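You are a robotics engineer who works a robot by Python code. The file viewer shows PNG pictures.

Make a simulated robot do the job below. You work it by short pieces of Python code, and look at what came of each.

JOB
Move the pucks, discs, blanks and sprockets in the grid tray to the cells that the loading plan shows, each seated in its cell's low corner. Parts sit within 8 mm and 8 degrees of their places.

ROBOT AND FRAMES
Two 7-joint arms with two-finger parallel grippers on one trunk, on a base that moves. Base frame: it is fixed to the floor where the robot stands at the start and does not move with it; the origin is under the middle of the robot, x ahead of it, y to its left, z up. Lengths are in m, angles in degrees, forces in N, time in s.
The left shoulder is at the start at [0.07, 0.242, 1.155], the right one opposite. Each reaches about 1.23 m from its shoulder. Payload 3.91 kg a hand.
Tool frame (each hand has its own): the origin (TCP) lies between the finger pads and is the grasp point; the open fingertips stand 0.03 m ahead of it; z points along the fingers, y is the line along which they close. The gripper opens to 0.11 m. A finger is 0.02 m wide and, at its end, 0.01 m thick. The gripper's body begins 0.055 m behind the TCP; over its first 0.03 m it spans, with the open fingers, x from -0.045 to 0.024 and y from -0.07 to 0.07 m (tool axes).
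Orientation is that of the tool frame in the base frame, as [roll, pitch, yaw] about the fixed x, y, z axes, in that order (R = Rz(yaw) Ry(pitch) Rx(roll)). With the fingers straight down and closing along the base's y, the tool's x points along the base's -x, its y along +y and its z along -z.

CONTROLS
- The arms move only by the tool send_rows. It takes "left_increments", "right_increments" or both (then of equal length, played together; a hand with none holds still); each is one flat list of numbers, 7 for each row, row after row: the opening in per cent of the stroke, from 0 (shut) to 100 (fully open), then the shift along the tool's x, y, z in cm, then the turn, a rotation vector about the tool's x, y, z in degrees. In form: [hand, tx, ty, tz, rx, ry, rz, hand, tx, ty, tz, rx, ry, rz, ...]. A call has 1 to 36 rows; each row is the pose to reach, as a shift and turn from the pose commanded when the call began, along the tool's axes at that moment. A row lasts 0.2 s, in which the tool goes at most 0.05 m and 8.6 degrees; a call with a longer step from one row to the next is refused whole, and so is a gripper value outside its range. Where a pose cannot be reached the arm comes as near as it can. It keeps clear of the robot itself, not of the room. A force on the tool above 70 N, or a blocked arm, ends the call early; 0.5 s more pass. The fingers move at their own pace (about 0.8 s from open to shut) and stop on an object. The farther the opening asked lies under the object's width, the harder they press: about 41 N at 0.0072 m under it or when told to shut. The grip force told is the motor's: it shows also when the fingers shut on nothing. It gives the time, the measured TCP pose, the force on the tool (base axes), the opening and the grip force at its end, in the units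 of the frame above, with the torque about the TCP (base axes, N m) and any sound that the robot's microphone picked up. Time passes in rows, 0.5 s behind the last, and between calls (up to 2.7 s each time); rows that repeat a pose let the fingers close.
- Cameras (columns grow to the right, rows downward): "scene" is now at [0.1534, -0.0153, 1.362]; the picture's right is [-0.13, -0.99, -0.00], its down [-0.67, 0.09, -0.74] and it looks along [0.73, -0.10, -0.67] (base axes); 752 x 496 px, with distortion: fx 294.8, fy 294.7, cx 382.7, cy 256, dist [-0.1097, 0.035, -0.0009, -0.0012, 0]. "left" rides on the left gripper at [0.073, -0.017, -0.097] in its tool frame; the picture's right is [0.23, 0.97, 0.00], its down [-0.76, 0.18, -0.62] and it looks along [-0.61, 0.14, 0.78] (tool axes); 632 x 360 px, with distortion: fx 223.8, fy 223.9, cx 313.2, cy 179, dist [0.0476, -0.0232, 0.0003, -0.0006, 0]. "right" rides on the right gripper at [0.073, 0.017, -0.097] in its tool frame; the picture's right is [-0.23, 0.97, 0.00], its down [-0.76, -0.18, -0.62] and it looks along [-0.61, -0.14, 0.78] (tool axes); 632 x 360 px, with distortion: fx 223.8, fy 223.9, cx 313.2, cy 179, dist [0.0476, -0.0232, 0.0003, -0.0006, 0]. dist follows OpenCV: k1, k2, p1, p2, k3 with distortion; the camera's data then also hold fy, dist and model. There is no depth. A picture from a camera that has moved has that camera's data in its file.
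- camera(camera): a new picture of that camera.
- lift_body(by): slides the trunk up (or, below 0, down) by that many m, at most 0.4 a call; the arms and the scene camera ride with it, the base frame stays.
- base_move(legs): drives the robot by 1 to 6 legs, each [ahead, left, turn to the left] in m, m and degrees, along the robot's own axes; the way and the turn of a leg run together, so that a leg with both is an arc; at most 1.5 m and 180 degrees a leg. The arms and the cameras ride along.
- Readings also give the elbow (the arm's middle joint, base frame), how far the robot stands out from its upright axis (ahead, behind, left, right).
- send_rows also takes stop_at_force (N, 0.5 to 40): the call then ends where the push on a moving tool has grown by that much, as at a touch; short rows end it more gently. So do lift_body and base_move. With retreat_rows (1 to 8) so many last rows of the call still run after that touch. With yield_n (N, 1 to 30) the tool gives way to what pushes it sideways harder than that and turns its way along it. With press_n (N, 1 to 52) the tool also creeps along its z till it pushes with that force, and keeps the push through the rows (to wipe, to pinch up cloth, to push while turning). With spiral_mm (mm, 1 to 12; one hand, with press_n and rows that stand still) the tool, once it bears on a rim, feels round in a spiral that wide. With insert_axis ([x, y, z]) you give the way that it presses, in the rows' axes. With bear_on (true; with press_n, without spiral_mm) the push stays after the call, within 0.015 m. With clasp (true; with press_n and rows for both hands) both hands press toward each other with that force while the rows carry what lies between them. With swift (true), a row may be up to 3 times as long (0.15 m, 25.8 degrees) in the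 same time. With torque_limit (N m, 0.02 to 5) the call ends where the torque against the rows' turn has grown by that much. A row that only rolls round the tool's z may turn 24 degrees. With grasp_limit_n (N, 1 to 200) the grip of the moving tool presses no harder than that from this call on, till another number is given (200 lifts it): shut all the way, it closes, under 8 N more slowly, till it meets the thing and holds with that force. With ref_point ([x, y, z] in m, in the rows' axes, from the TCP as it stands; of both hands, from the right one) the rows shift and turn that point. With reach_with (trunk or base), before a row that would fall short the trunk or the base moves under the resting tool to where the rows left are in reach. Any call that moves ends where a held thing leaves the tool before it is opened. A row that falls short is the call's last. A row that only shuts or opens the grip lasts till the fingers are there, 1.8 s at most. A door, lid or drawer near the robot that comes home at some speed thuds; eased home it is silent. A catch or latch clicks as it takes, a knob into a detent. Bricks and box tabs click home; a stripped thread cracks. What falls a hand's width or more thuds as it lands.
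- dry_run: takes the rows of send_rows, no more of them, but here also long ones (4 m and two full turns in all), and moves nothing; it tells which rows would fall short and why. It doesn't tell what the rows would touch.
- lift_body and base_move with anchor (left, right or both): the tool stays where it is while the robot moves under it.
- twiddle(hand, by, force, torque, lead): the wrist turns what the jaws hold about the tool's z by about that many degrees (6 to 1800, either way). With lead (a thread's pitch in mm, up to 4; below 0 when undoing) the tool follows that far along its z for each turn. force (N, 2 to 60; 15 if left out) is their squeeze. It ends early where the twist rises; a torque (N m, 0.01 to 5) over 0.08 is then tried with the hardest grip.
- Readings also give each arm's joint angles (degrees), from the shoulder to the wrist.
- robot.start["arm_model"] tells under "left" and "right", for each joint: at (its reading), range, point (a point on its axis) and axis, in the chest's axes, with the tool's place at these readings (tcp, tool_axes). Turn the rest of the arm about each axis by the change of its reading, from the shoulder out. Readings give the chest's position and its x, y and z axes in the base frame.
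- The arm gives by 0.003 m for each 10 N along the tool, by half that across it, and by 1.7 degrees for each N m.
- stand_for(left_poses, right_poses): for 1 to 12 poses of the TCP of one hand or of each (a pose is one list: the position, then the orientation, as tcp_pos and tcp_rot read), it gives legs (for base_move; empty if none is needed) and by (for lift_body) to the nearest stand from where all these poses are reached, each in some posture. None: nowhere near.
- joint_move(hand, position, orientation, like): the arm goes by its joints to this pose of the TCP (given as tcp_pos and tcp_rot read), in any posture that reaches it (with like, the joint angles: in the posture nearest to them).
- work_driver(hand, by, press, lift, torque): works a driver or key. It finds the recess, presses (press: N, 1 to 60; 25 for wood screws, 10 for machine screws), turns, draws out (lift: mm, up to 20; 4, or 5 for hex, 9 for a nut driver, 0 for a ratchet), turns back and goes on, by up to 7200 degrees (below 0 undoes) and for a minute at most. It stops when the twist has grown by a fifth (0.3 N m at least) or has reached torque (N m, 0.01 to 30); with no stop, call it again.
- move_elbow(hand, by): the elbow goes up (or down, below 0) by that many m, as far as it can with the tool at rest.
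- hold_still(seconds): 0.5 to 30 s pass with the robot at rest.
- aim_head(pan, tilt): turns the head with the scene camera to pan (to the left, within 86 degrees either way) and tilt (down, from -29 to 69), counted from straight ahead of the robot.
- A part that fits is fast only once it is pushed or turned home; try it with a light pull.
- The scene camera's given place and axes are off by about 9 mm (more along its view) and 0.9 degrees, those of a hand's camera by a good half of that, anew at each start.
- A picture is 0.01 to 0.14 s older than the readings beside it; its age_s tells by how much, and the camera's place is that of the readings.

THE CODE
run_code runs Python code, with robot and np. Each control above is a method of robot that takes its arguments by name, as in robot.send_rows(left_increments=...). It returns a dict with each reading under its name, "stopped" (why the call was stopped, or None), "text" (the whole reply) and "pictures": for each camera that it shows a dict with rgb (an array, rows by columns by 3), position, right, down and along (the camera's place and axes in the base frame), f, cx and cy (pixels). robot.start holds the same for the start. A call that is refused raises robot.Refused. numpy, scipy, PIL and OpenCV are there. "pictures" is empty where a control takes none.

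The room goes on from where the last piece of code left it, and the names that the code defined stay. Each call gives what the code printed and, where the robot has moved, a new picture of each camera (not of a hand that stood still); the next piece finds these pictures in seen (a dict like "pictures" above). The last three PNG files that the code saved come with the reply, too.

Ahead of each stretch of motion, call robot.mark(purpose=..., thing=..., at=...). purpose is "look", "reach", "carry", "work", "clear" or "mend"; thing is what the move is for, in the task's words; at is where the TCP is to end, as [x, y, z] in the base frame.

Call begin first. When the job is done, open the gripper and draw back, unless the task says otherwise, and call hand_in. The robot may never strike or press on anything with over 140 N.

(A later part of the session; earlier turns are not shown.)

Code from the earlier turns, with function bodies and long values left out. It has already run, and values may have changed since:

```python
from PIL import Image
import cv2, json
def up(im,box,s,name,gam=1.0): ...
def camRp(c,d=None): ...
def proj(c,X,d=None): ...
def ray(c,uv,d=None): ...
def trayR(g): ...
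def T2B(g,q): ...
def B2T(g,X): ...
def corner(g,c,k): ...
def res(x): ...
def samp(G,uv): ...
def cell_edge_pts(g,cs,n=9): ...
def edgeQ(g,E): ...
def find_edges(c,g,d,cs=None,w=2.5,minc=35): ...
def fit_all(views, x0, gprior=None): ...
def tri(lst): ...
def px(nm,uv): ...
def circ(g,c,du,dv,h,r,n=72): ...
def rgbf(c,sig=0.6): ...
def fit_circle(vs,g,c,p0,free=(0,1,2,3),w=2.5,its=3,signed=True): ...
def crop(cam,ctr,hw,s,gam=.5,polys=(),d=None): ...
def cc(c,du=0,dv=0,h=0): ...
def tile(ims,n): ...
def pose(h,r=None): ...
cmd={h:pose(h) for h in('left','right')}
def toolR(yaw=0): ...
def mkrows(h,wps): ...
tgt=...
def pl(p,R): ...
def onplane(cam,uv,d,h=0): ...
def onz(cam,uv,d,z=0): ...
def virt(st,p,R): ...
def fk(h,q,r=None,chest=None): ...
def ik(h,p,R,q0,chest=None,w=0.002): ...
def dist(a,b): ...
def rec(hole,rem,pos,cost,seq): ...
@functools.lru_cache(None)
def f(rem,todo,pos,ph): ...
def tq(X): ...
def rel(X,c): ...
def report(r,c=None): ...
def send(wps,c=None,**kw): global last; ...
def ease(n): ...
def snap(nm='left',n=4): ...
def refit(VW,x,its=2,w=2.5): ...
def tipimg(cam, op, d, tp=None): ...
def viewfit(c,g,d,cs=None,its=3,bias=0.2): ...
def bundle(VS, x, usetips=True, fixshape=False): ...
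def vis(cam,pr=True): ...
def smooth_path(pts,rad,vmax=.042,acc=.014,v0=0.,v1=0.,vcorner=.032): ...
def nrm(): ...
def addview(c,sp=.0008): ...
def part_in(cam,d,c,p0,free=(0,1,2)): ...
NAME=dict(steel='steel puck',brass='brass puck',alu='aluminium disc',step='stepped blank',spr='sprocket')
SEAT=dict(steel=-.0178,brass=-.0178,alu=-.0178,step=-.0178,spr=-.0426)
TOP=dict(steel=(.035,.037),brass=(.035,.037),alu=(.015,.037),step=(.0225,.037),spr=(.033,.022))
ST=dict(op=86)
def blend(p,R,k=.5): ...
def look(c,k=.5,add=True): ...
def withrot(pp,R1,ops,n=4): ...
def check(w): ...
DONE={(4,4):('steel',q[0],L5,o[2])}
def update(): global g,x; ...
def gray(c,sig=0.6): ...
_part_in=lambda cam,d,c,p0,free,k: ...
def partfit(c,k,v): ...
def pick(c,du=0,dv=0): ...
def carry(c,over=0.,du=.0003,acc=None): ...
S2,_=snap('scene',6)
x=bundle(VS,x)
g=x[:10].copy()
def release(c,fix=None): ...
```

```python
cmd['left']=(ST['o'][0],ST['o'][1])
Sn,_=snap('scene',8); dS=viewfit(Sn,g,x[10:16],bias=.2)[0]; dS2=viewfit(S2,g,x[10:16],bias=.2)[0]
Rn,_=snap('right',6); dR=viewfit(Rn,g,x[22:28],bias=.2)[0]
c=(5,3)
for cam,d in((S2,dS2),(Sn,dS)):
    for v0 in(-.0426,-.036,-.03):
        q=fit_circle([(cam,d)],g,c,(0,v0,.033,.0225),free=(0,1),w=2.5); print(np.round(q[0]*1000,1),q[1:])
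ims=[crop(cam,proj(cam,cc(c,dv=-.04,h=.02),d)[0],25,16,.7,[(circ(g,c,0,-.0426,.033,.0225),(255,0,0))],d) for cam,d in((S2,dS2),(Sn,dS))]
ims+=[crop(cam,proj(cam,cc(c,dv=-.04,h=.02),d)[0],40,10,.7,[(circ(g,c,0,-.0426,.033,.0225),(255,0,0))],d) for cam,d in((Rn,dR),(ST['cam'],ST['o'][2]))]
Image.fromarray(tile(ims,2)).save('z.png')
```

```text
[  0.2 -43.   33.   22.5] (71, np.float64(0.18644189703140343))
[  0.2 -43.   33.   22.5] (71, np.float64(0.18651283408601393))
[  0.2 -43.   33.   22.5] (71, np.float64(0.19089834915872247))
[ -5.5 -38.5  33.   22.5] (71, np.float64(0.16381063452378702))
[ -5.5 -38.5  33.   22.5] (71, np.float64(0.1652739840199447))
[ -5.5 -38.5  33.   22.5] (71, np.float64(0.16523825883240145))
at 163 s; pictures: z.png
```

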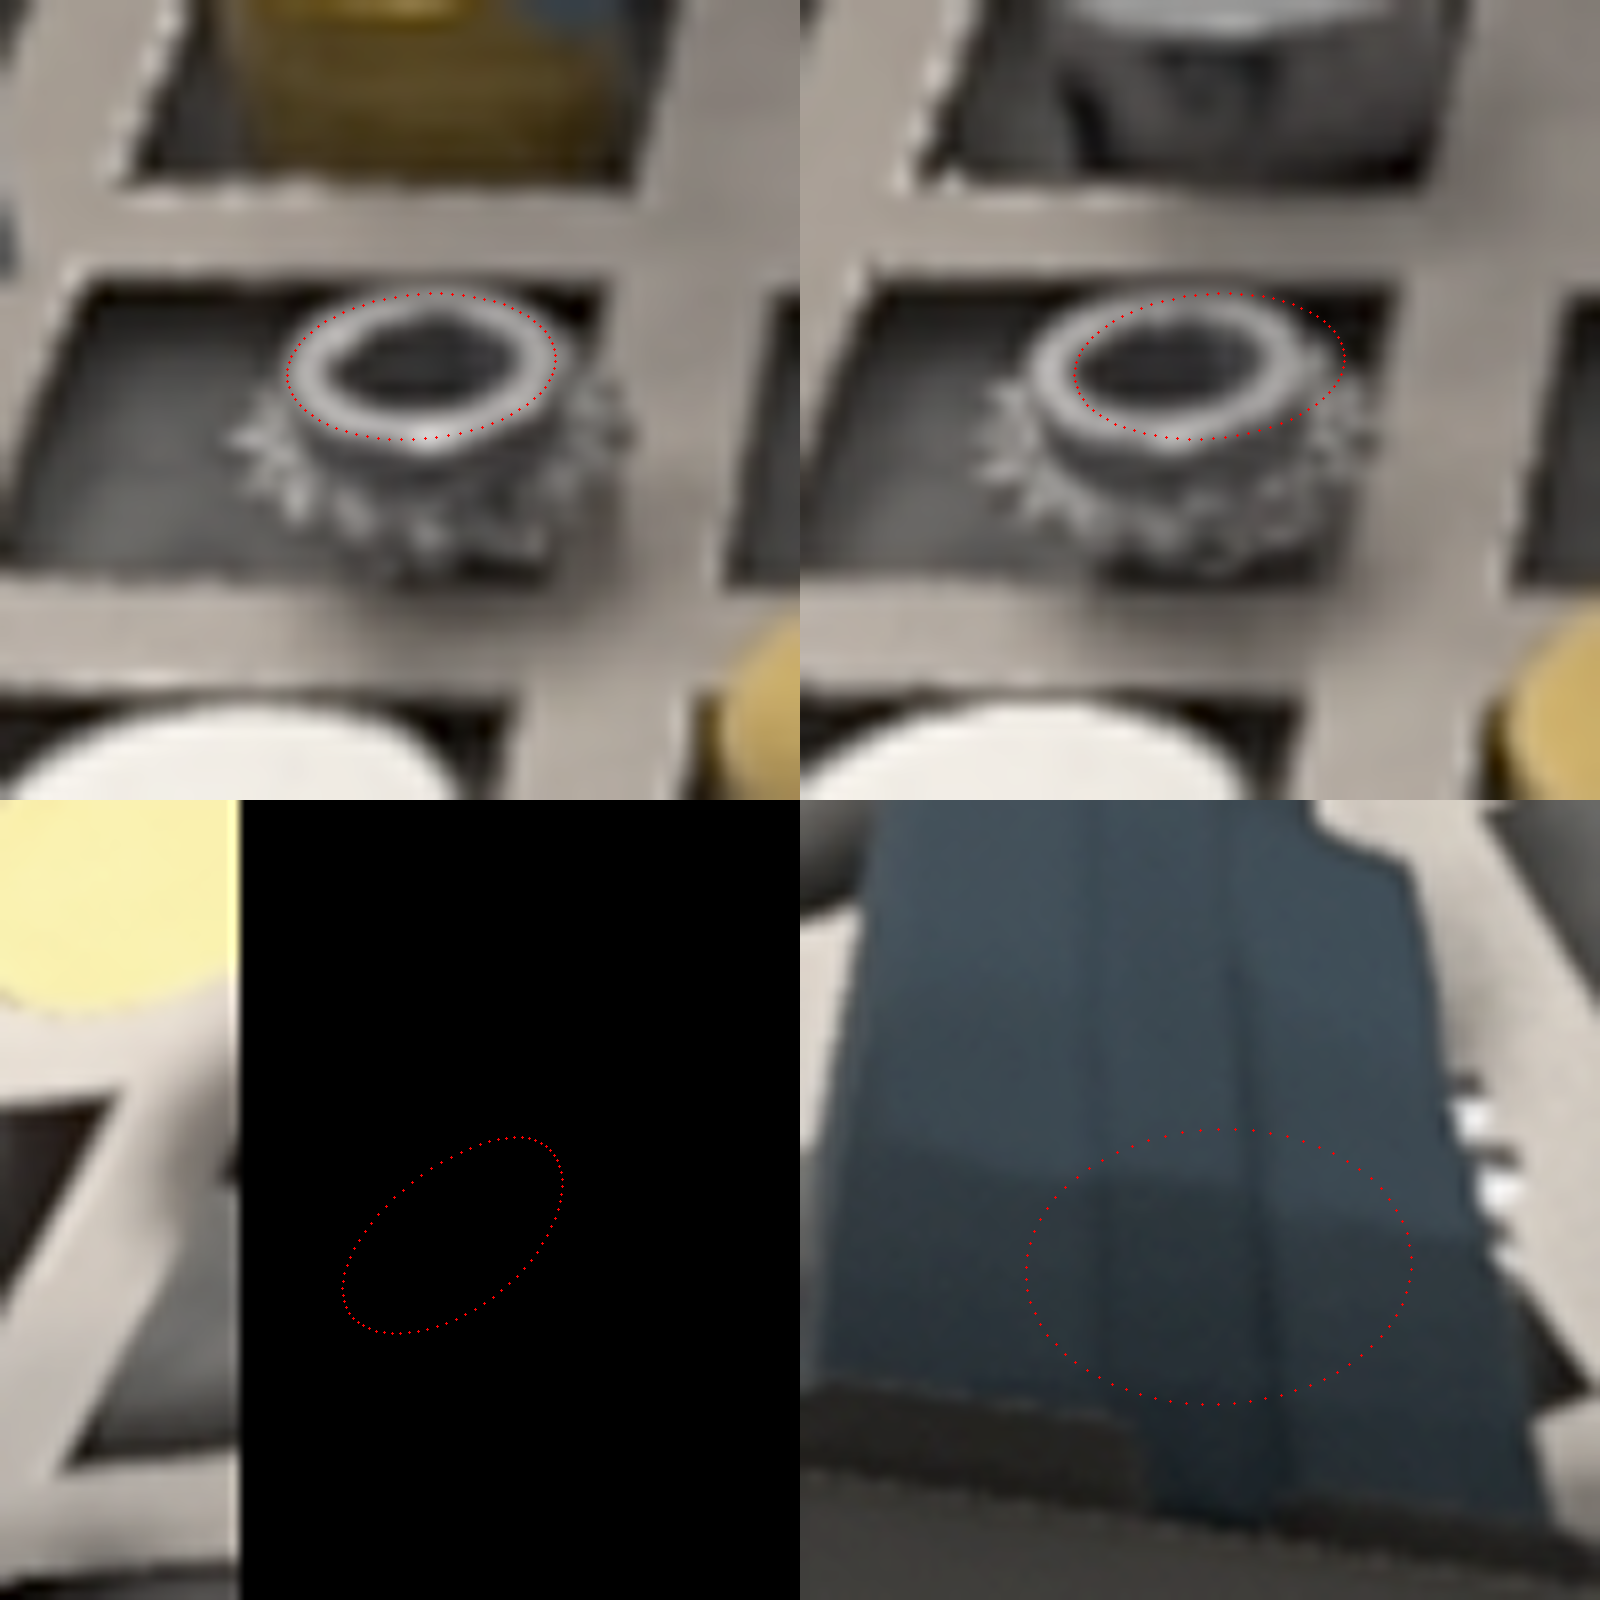

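```python
c=(5,3); k='spr'; p0=cmd['left'][0]; p1=cc(c,-.0053,-.0378,.0525)
pp=smooth_path([p0,cc(c,-.0053,-.0378,.115),p1],.035)
ops=[min(58,20*(i+1)) for i in range(len(pp))]
w=withrot(pp,toolR(),ops)+[(58,p1,toolR()),(0,p1,toolR())]
check(w); robot.mark(purpose='mend',thing='sprocket',at=list(map(float,p1)))
r=send(w,c); t=look(c)
q=_part_in(ST['cam'],ST['o'][2],c,(-.0053,-.038,.033,.0225),(0,1),k); print(np.round(q[0]*1000,1),q[1:])
Image.fromarray(tile([crop(c_,(318,150),70,5,.7) for c_ in(ST['pickcam'],ST['cam'])],2)).save('z.png')
ST.update(kind=k,dv=t[1]-q[0][1]-.0005,h=t[2],op=58,pickcam=ST['cam']); print(ST['dv'])
```

```text
t 166.1 stop None err(tray mm) [-1.4  1.3  0.1] rot [ 0.17  0.26 -0.05] F [-0.2 -0.3  0.7] open 0.0458 grip 40.8 [ -6.7 -36.5  52.6] []
vis n 118 e 0.18 -cmd [-0.6  0.5  1.1] [ 0.3   0.1  -0.17] -read [ 0.8 -0.8  1. ] [ 0.13 -0.16 -0.12]
  tcp in cell [ -5.9 -37.3  53.6]
[ -6.2 -37.9  33.   22.5] (68, np.float64(0.3503339335357344))
8.485321528835981e-05
at 166 s; pictures: scene, left, z.png
```

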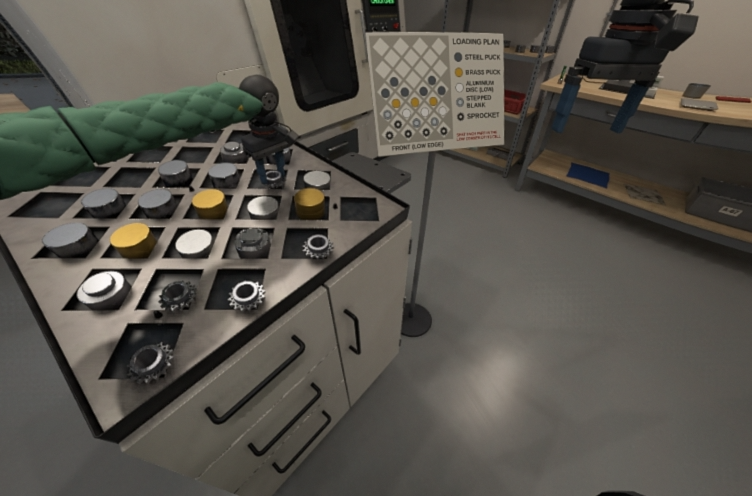

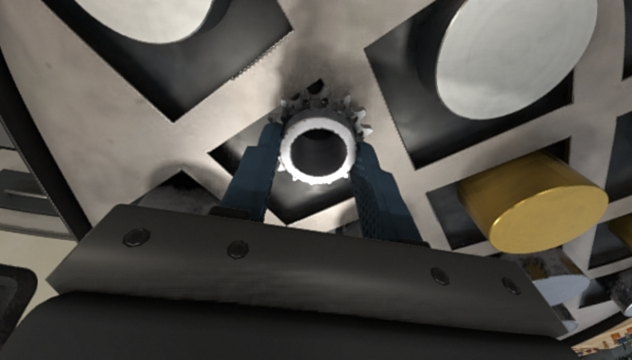

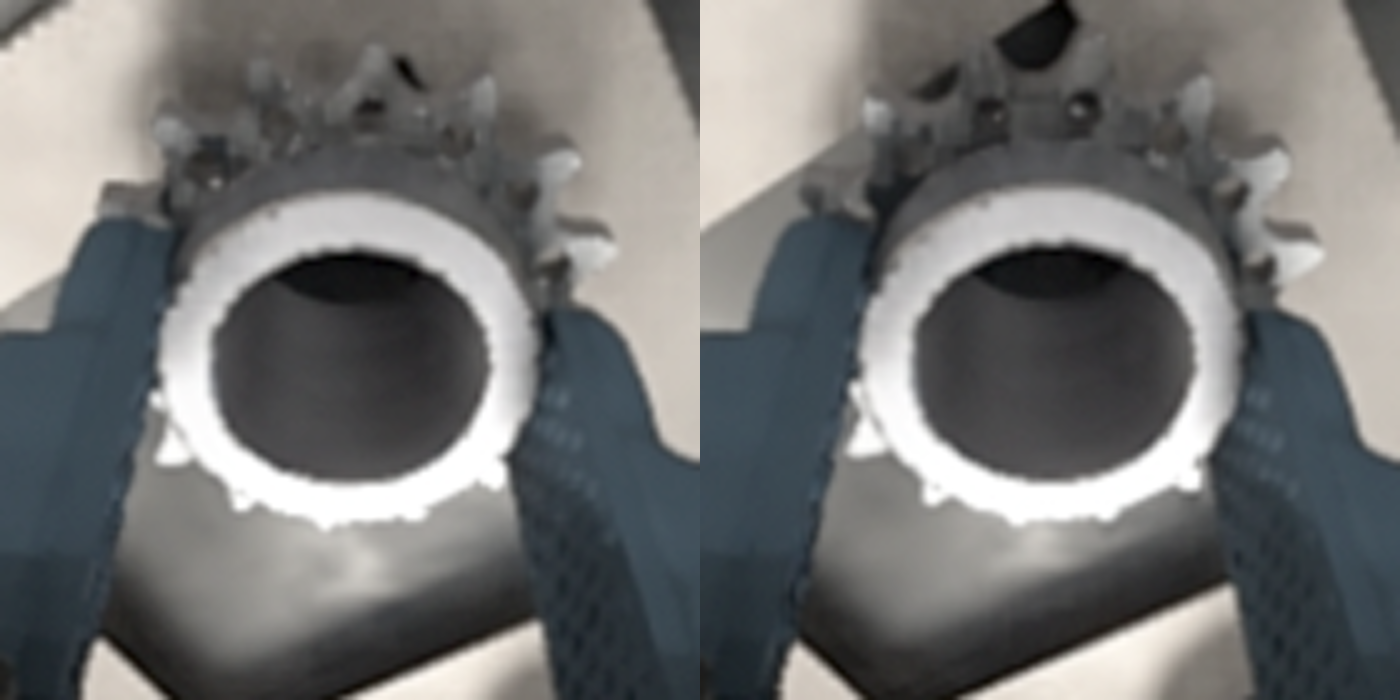

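```python
def carry(c,over=0.,du=.0003,acc=None):
    k=ST['kind']; assert tgt[c]==k
    if acc is None: acc=dict(brass=.0045,steel=.007,step=.008).get(k,.009)
    n=nrm(); p0=cmd['left'][0]; h=ST['h']; v=SEAT[k]+ST['dv']-over; lift=.074; ev=trayR(g)[:,1]
    heavy=k in('steel','brass','step')
    pe=cc(c,du,v,h-(.0009 if heavy else .0004))
    top=p0+n*lift+(ev*.008 if k=='spr' else 0)
    vc=min(.032,np.sqrt(acc*.06))
    pre=[p0+n*a for a in({'brass':(.001,.0028,.0048,.007),'steel':(.0015,.004,.007),'step':(.0015,.004,.007)}.get(k,()))]
    if k=='spr': pre=[p0+n*.0012+ev*.001,p0+n*.004+ev*.003]
    pp=pre+list(smooth_path([pre[-1] if pre else p0,top,cc(c,du,v+.009,h+lift),cc(c,du,v+.009,h+.012)],.030,acc=acc,vcorner=vc,v0=.0025 if pre else 0,v1=.008 if k=='brass' else .010))
    pp+=[cc(c,du,v+.007,h+.0055),cc(c,du,v+.003,h+.002),cc(c,du,v,h+.001),pe,pe]
    w=withrot(pp,toolR(),0)
    check(w); robot.mark(purpose='carry',thing=NAME[k],at=list(map(float,pe)))
    r=send(w,c)
    if r['stopped']: print(r['text']); t=look(c,k=1); return r
    t=look(c,k=0)
    ST['gap']=np.array([du-t[0],SEAT[k]+ST['dv']-t[1],h-t[2]]); print('  rows',len(w),'to go',np.round(ST['gap']*1000,1),'torque',r['left_ft_torque'],'j',r['left_joint angles'])
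    return r
r=carry((6,0),du=.0003,over=.0003)
```

```text
t 170.8 stop None err(tray mm) [ 0.6  0.9 -0.7] rot [ 0.07  0.15 -0.15] F [-3.3  1.8  0.3] open 0.0454 grip 41.4 [  0.9 -42.   52.5] []
vis n 62 e 0.11 -cmd [ 0.9 -0.1  0.7] [ 0.34  0.02 -0.2 ] -read [ 0.3 -1.   1.4] [ 0.27 -0.13 -0.05]
  tcp in cell [  1.2 -42.9  53.9]
  rows 23 to go [-0.9  0.4 -0.3] torque [0.12, 0.06, 0.05] j [93.4, 19.4, -94.2, 94.8, -93.7, 89.8, -61.6]
at 171 s; pictures: scene, left
```

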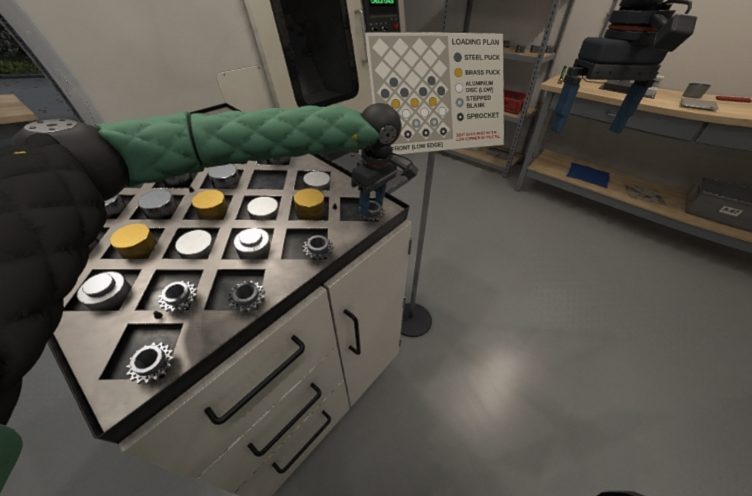

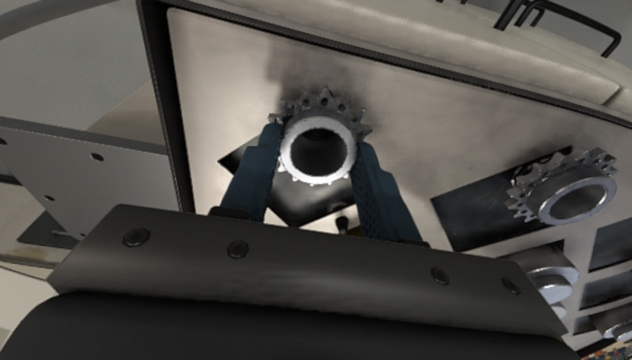

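```python
release((6,0),fix=(-.0007,0,0))
r=pick((5,1),dv=-.0005)
```

```text
t 172.6 stop None err(tray mm) [ 1.5  0.  -1. ] rot [ 0.07  0.25 -0.15] F [0.9 0.2 0.8] open 0.0633 grip 0.1 [  1.1 -42.8  52.2] []
vis n 58 e 0.10 -cmd [ 1.4 -0.4 -0.2] [ 0.28  0.17 -0.19] -read [-0.1 -0.5  0.8] [ 0.21 -0.08 -0.04]
  tcp in cell [  1.  -43.2  53. ]
  placed (6, 0) spr [  0.8 -42.7  33.   22. ] (65, np.float64(0.6284073366892327))
t 175.8 stop None err(tray mm) [-1.4  0.3 -2.6] rot [-0.03  0.1   0.25] F [-4.6  0.3  1.4] open 0.0748 grip 40.9 [-1.4 -0.2 31.4] []
vis n 76 e 0.18 -cmd [-0.6 -0.5 -1.1] [-0.    0.03  0.24] -read [ 0.8 -0.7  1.5] [ 0.03 -0.06 -0.01]
  tcp in cell [-0.6 -1.  32.9]
  part [-0.8 -1.6 35.  37. ] (72, np.float64(0.44374875103317946))
  dv -0.6
at 176 s; pictures: scene, left
```

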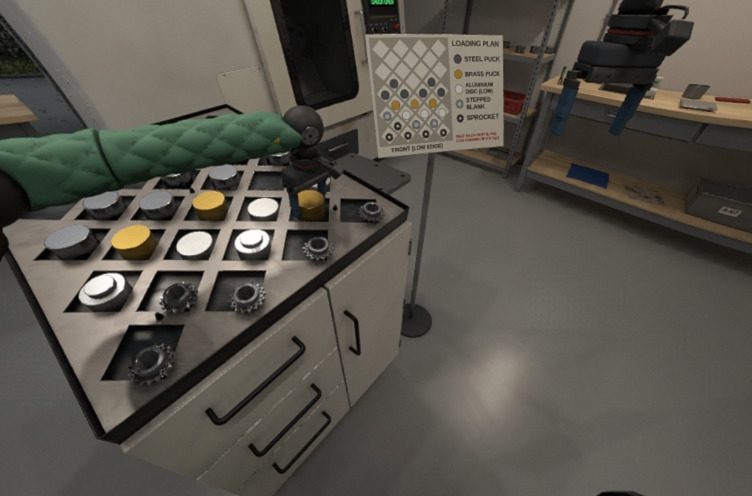

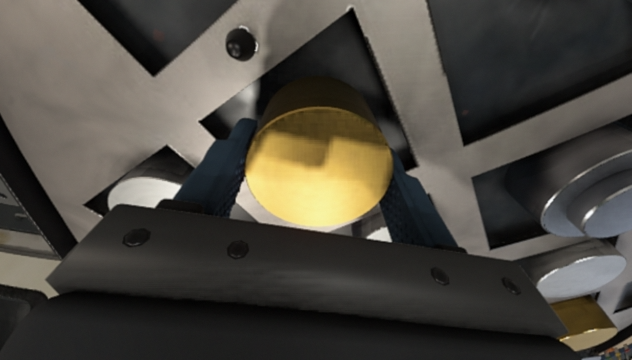

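```python
r=carry((5,3),du=.0004)
```

```text
t 181.3 stop None err(tray mm) [ 0.1  1.2 -0.4] rot [-0.03 -0.    0.25] F [  0.3  -1.8 -16. ] open 0.0747 grip 41.0 [  0.5 -16.6  31.6] []
vis n 76 e 0.20 -cmd [-0.2  0.3  0.9] [ 0.05 -0.07  0.16] -read [-0.3 -0.9  1.3] [ 0.08 -0.07 -0.08]
  tcp in cell [  0.2 -17.5  32.9]
  rows 26 to go [ 0.2 -0.3 -0. ] torque [0.04, 0.01, 0.04] j [93.9, 34.7, -93.8, 81.0, -94.0, 88.3, -90.2]
at 181 s; pictures: scene, left
```

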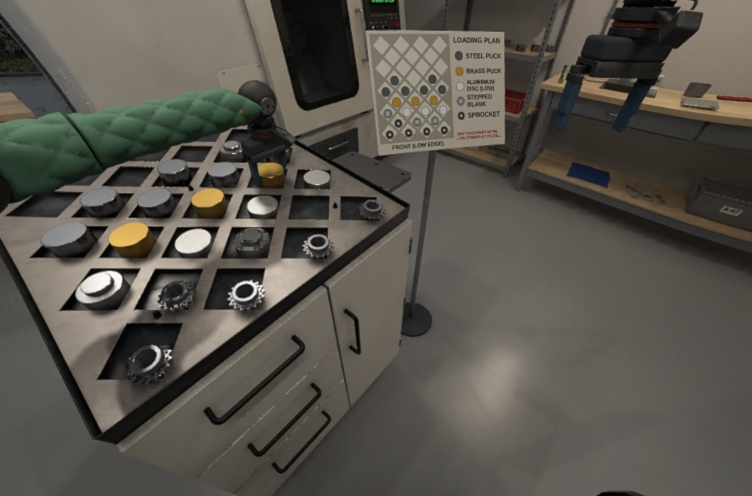

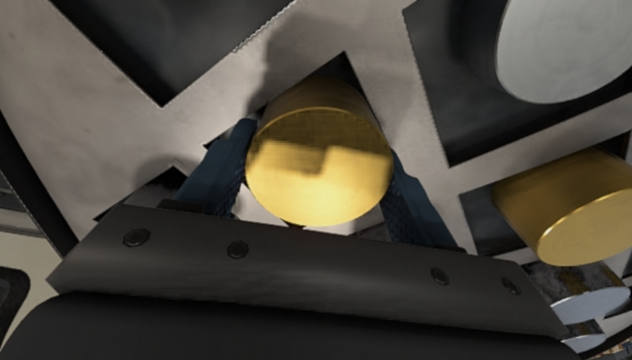

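```python
release((5,3),fix=(0,-.0005,0))
r=pick((5,5))
```

```text
t 182.7 stop None err(tray mm) [ 0.3  1.1 -0.7] rot [-0.03  0.1   0.25] F [-1.   0.2 -0.5] open 0.0946 grip 0.0 [  0.7 -17.2  31.2] []
vis n 63 e 0.21 -cmd [-0.2  0.2  0.6] [0.13 0.03 0.12] -read [-0.4 -0.9  1.3] [ 0.16 -0.07 -0.13]
  tcp in cell [  0.2 -18.1  32.6]
  placed (5, 3) brass [ -0.2 -17.7  35.   37. ] (68, np.float64(0.28631940339972417))
t 186.5 stop None err(tray mm) [-1.1  1.2 -2.9] rot [-0.13 -0.03  0.05] F [-2.8 -3.2  0.6] open 0.0747 grip 41.5 [-1.1  1.2 31.6] []
vis n 107 e 0.18 -cmd [-0.6  0.  -1.7] [-0.2   0.01 -0.02] -read [ 0.5 -1.2  1.2] [-0.06  0.04 -0.07]
  tcp in cell [-0.6  0.  32.8]
  part [-0.7 -1.4 22.5 37. ] (66, np.float64(0.3577206337988218))
  dv 0.2
at 187 s; pictures: scene, left
```

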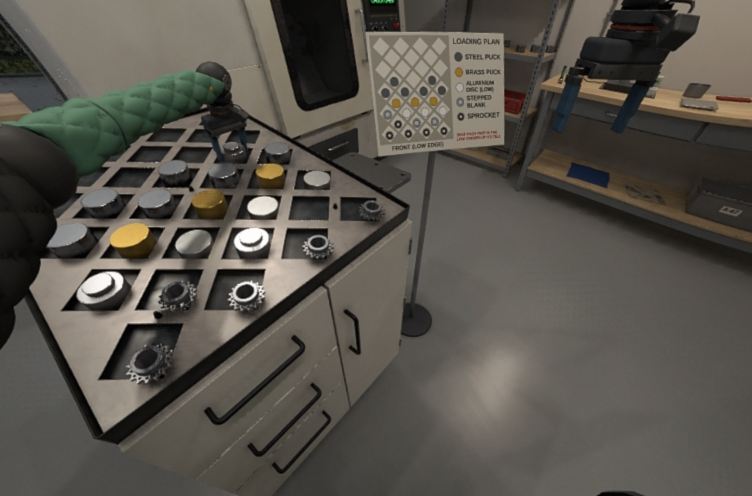

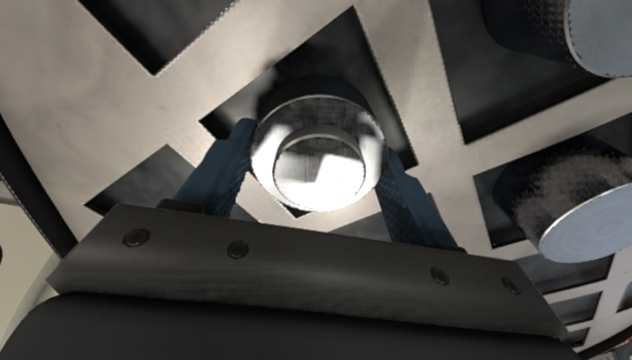

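```python
r=carry((5,1),du=.0003,over=.0002)
```

```text
t 192.1 stop None err(tray mm) [0.2 2.1 0.2] rot [-0.13  0.09  0.15] F [ -0.5  -0.4 -11.9] open 0.0747 grip 41.4 [  0.5 -15.1  32.1] []
vis n 81 e 0.17 -cmd [0.5 0.4 0.9] [-0.08  0.07  0.13] -read [ 0.3 -1.7  0.7] [ 0.06 -0.02 -0.02]
  tcp in cell [  0.8 -16.8  32.8]
  rows 26 to go [-0.5 -0.2 -0. ] torque [0.12, -0.01, 0.02] j [92.5, 32.8, -94.2, 99.3, -95.4, 88.9, -70.0]
at 192 s; pictures: scene, left
```

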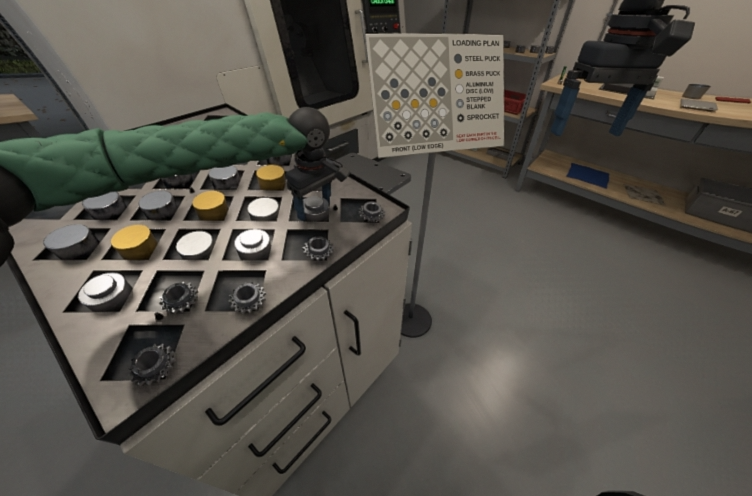

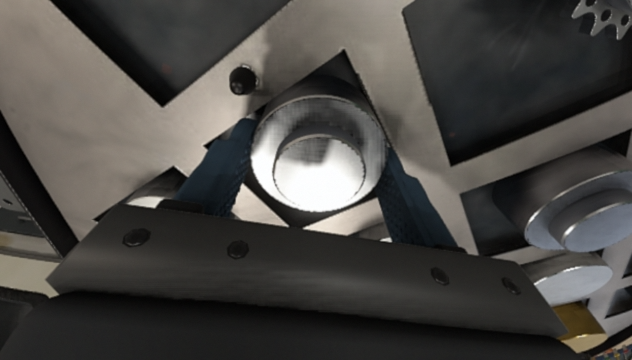

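```python
release((5,1))
r=pick((3,5),dv=-.0025)
```

```text
t 193.0 stop None err(tray mm) [ 1.   0.3 -1. ] rot [-0.13  0.09  0.15] F [ 0.2 -0.4  1.2] open 0.0944 grip 0.0 [  1.3 -16.9  30.9] []
vis n 75 e 0.19 -cmd [ 0.7 -0.7  0.6] [-0.1   0.12  0.1 ] -read [-0.3 -1.   1.6] [ 0.04  0.03 -0.05]
  tcp in cell [  1.  -17.9  32.5]
  placed (5, 1) step [  0.2 -17.   22.5  37. ] (69, np.float64(0.23055085021619443))
t 197.4 stop None err(tray mm) [-1.5  0.9 -3. ] rot [-0.03 -0.23  0.05] F [-0.4 -2.1  1.4] open 0.0745 grip 40.6 [-1.5 -1.6 32. ] []
vis n 108 e 0.18 -cmd [-1.2  0.  -1.9] [-0.01 -0.13  0.03] -read [ 0.3 -0.9  1. ] [ 0.02  0.09 -0.02]
  tcp in cell [-1.2 -2.5 33.1]
  part [-1.8 -3.7 35.  37. ] (53, np.float64(0.4830662107970589))
  dv 0.0
at 197 s; pictures: scene, left
```

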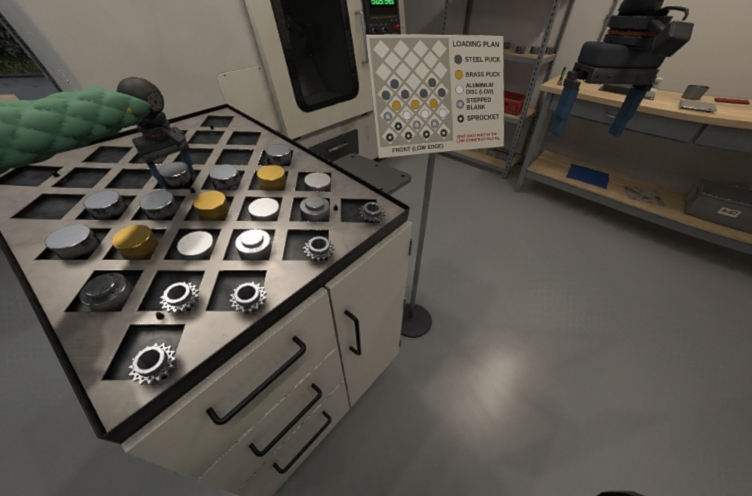

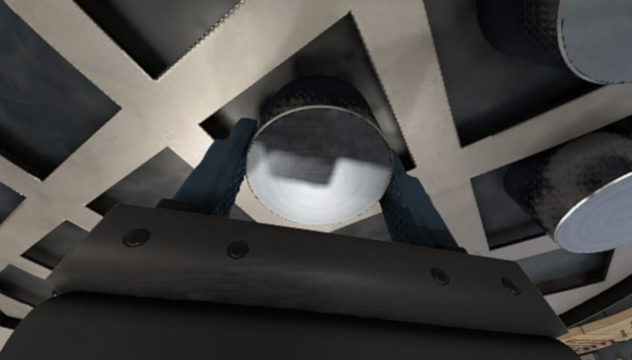

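```python
r=carry((5,5),du=.0003,over=.0002)
```

```text
t 201.9 stop None err(tray mm) [ 1.5  0.3 -1.3] rot [-0.13 -0.13  0.05] F [ -0.2  -1.  -12.3] open 0.0745 grip 41.1 [  1.8 -17.   30.8] []
vis n 108 e 0.12 -cmd [0.4 0.7 1.2] [-0.01 -0.11 -0.01] -read [-1.   0.3  2.5] [ 0.12  0.01 -0.06]
  tcp in cell [  0.7 -16.7  33.3]
  rows 22 to go [-0.4 -0.5 -0.3] torque [0.06, 0.13, -0.03] j [93.2, 28.2, -92.0, 50.6, -93.9, 87.8, -114.3]
at 202 s; pictures: scene, left
```

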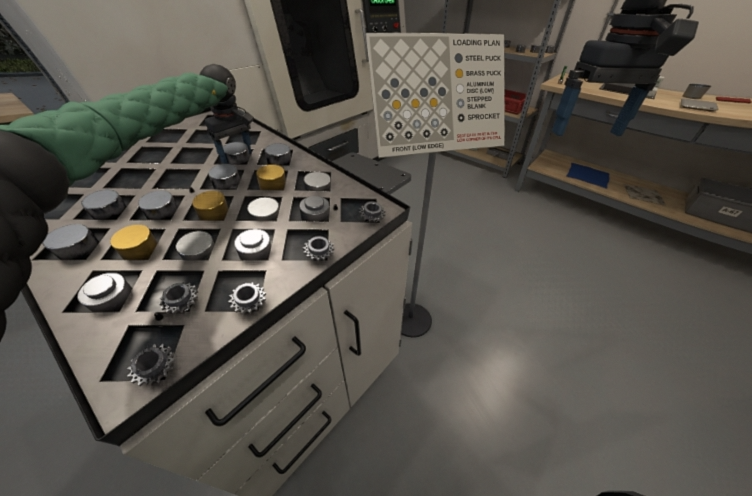

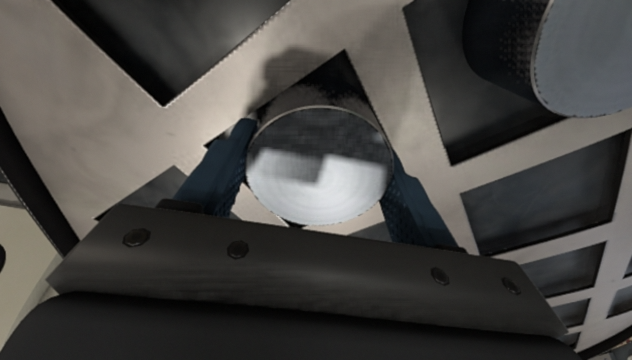

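```python
release((5,5),fix=(-.0002,-.0007,0))
p0=cmd['left'][0]; p1=np.array([.74,-.20,1.27])
pp=smooth_path([p0,p0+nrm()*.10,p1],.05,vmax=.046,acc=.016)
w=withrot(pp,toolR(),[min(100,86+max(0,i-3)*3) for i in range(len(pp))])
check(w); robot.mark(purpose='clear',thing='steel puck',at=list(map(float,p1)))
r=send(w); print(r['text'])
```

```text
t 203.2 stop None err(tray mm) [ 0.9  2.4 -0.6] rot [-0.03  0.06 -0.05] F [-0.2  1.   1.5] open 0.0946 grip 0.0 [  1.  -15.7  31.6] []
vis n 98 e 0.13 -cmd [0.9 1.3 0.6] [-0.03 -0.04 -0.03] -read [-0.1 -1.1  1.2] [ 0.   -0.1   0.02]
  tcp in cell [  1.  -16.8  32.7]
  placed (5, 5) steel [  0.5 -16.8  35.   37. ] (60, np.float64(0.5924352520761382))
t 206.8 stop None err(tray mm) [-1.4  1.2 -1.8] rot [ 0.07 -0.23  0.05] F [-0.   1.3  0.5] open 0.1079 grip 0.1  []
time_s: 206.8
left_tcp_pos: [0.7401, -0.198, 1.2684]
left_tcp_rot: [-179.7, 7.1, -136.6]
left_wrist_force: [0.9, 0.9, 0.7]
left_ft_torque: [0.02, -0.01, 0.01]
left_opening: 0.1079
left_grip_force: 0.1
left_joint angles: [119.2, 45.9, -92.9, 104.2, -73.1, 103.3, -78.0]
left_elbow: [0.444, 0.1934, 1.3429]
right_tcp_pos: [0.626, -0.8398, 1.2134]
right_tcp_rot: [179.9, -0.1, -179.7]
right_wrist_force: [0.1, -0.7, 0.6]
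right_ft_torque: [-0.01, 0.01, -0.01]
right_opening: 0.1099
right_grip_force: 0.0
right_joint angles: [-12.5, 122.5, 25.2, 116.2, -57.4, 84.4, -144.6]
right_elbow: [0.1897, -1.1052, 1.4384]
left joints allow a turn about the tool's z of: [90.0, -270.0]
trunk travel left (down, up): [-0.593, 0.347]
robot x, y, heading: [0.0195, -0.4152, 0.4]
stands out: [0.776, 0.27, 0.687, 0.792]
chest position: [0.0299, -0.4152, 1.1456]
chest axes: [[1.0, 0.0025, -0.0079], [-0.0025, 1.0, 0.001], [0.0079, -0.001, 1.0]]
head pan, tilt: [-7.7, 41.8]
at 207 s; pictures: scene, left
```

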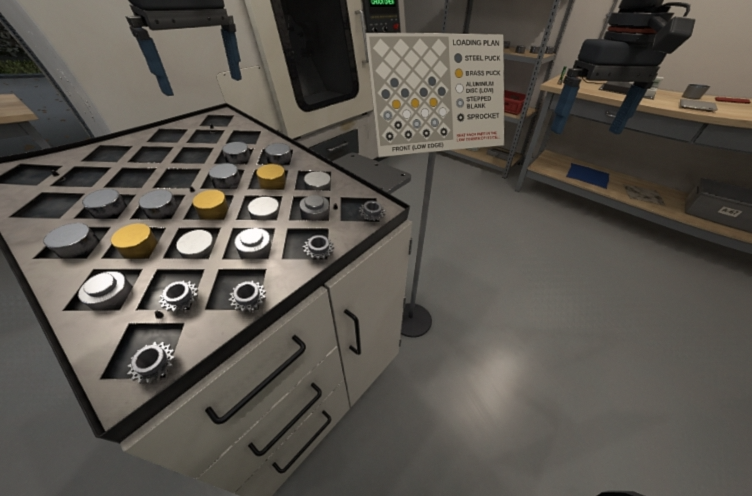

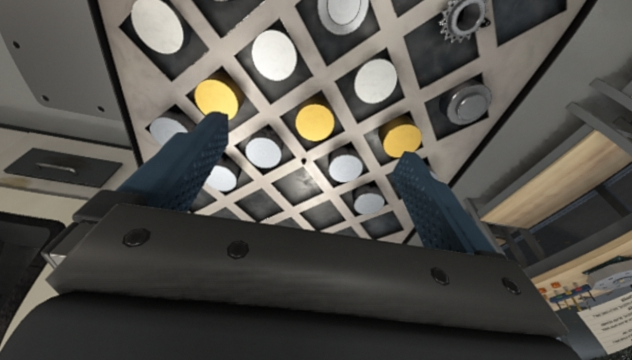

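```python
Sf,_=snap('scene',8); Lf,_=snap('left',6); Rf,_=snap('right',6)
VF=[(Sf,viewfit(Sf,g,x[10:16],bias=.2,its=4)[0]),(Lf,viewfit(Lf,g,x[16:22],bias=.2,its=4)[0]),(Rf,viewfit(Rf,g,x[22:28],bias=.2,its=4)[0])]
seat=lambda k: -.0428 if k=='spr' else -.018
polys=[]
for c in sorted(tgt,key=lambda c:(c[1],c[0])):
    k=tgt[c]; h,r_=TOP[k]; r_=.0225 if k=='spr' else r_
    q=fit_circle([(dict(cam,ch=k),d) for cam,d in VF[:2] if (proj(cam,cc(c,h=h),d)[0]>0).all()],g,c,(0,seat(k),h,r_),free=(0,1))
    print(c,k,'off now mm',np.round((q[0][:2]-[0,seat(k)])*1000,1),q[1],round(q[2],2),'| at release',np.round((DONE[c][1][:2]-[0,seat(k)])*1000,1),DONE[c][0]==k)
    polys.append(circ(g,c,0,seat(k),h,r_,48))
def over(cam,d,box,s):
    x0,y0,x1,y1=box; a=((cam['rgb'][y0:y1,x0:x1]/255.)**.75*255).astype(np.uint8); a=cv2.resize(a,None,fx=s,fy=s,interpolation=cv2.INTER_CUBIC)
    for X in polys:
        for u in (proj(cam,X,d)-[x0,y0]+.5)*s-.5:
            if np.abs(u).max()<5000: cv2.circle(a,(int(round(u[0])),int(round(u[1]))),1,(255,0,0),-1)
    return a
Image.fromarray(over(*VF[0],(20,120,420,400),4)).save('s.png')
Image.fromarray(over(*VF[1],(100,0,520,230),4)).save('l.png')
```

```text
(0, 0) spr off now mm [ 0.1 -0.6] 65 0.19 | at release [-0.7 -0.2] True
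(2, 0) spr off now mm [ 0.7 -0.9] 66 0.13 | at release [-0.2 -0.7] True
(4, 0) spr off now mm [ 0.1 -0.2] 69 0.16 | at release [-0.2 -0.7] True
(6, 0) spr off now mm [0.8 0.4] 57 0.17 | at release [0.8 0.1] True
(1, 1) spr off now mm [ 0.8 -0.2] 120 0.25 | at release [ 0.9 -1. ] True
(3, 1) step off now mm [0.1 0.1] 108 0.23 | at release [-0.  1.] True
(5, 1) step off now mm [0.6 0.3] 55 0.25 | at release [0.2 1. ] True
(0, 2) step off now mm [0.1 0.7] 124 0.21 | at release [-0.  1.] True
(2, 2) alu off now mm [0.5 0.7] 144 0.12 | at release [0.4 0.8] True
(4, 2) alu off now mm [0.2 0.6] 144 0.12 | at release [0.2 0.7] True
(6, 2) alu off now mm [-0.1  0.9] 128 0.15 | at release [-0.   0.8] True
(1, 3) brass off now mm [0.5 0.1] 139 0.17 | at release [ 0.4 -0.2] True
(3, 3) brass off now mm [0.2 1. ] 144 0.17 | at release [-0.   0.9] True
(5, 3) brass off now mm [-0.1  0.5] 131 0.16 | at release [-0.2  0.3] True
(0, 4) steel off now mm [-0.1 -0.6] 57 0.47 | at release [-0.2 -0.1] True
(2, 4) steel off now mm [0.1 0.1] 122 0.25 | at release [-0.1 -0.1] True
(4, 4) steel off now mm [-0.1  0.5] 134 0.17 | at release [-0.3  1. ] True
(6, 4) steel off now mm [-0.3  0.3] 70 0.26 | at release [ 0.1 -0.6] True
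(1, 5) steel off now mm [-0.   0.5] 104 0.3 | at release [-0.6  1. ] True
(5, 5) steel off now mm [0.9 0.5] 116 0.25 | at release [0.5 1.2] True
at 207 s; pictures: s.png, l.png
```

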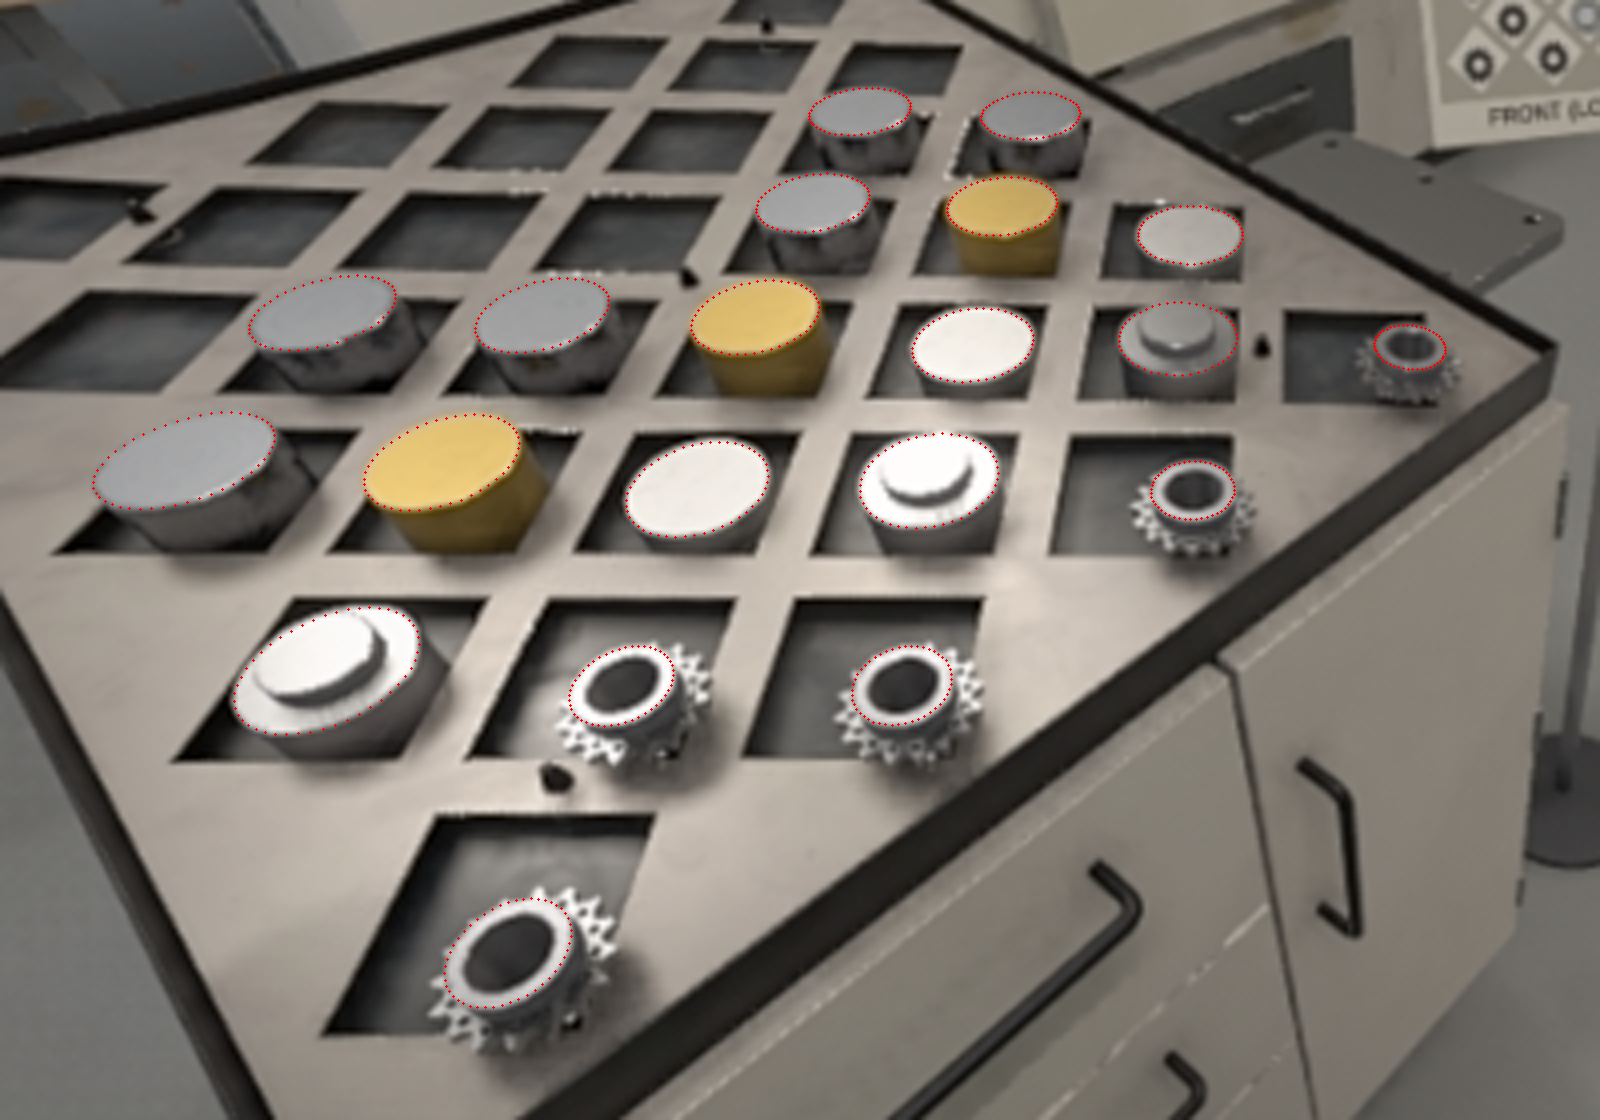

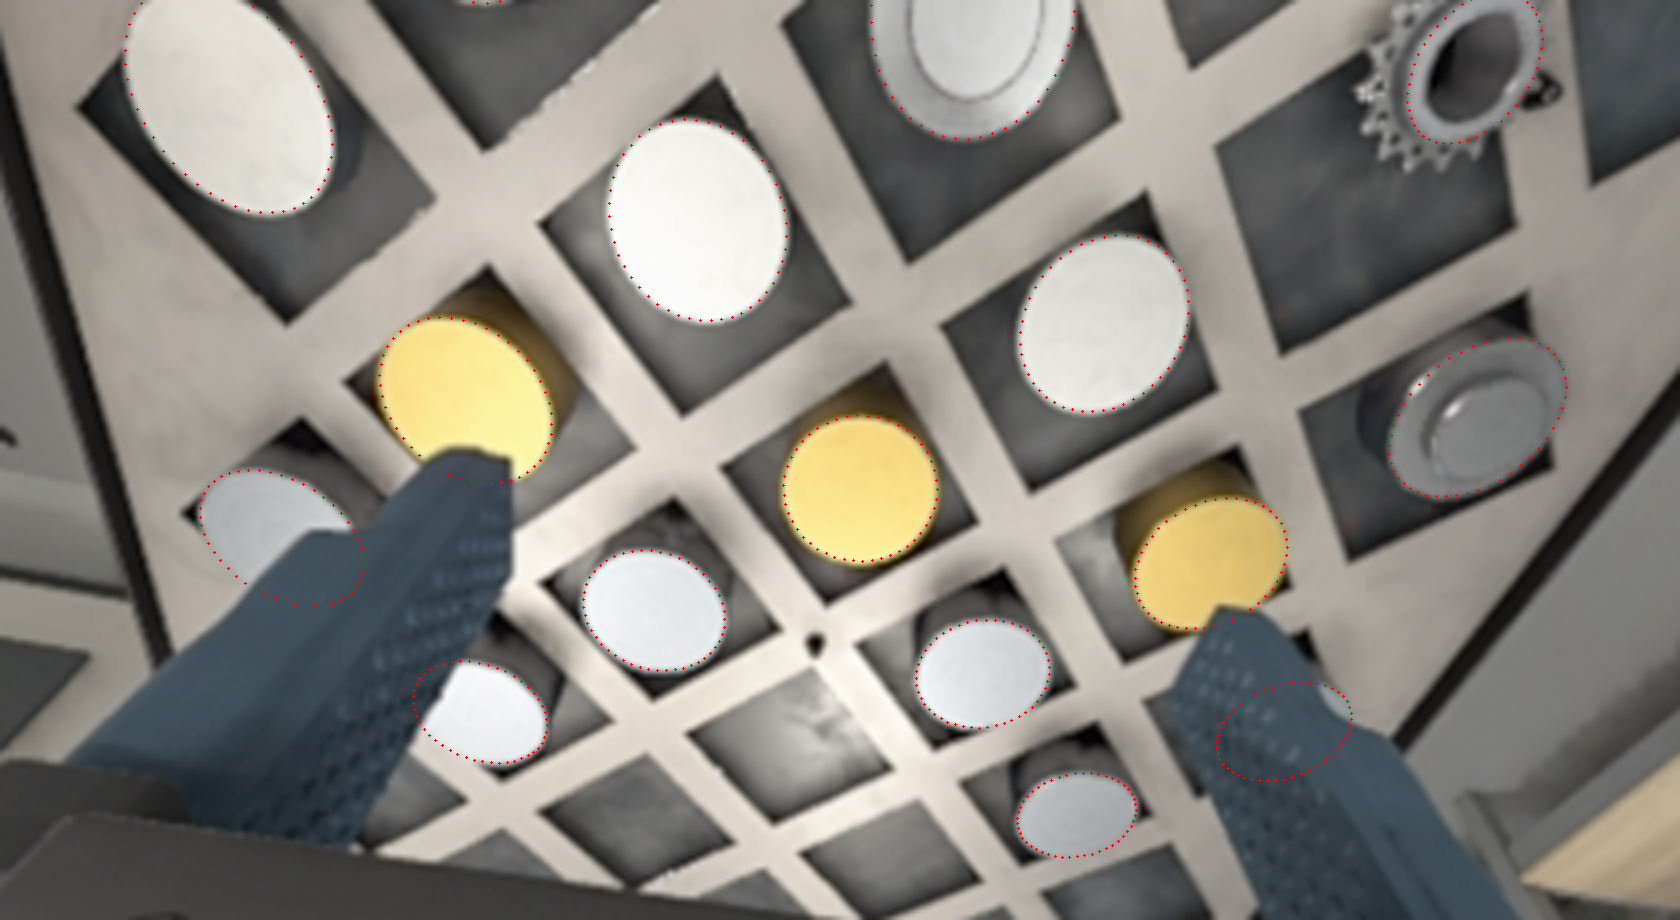

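Request:
hand_in()

```text
Handed in.
```

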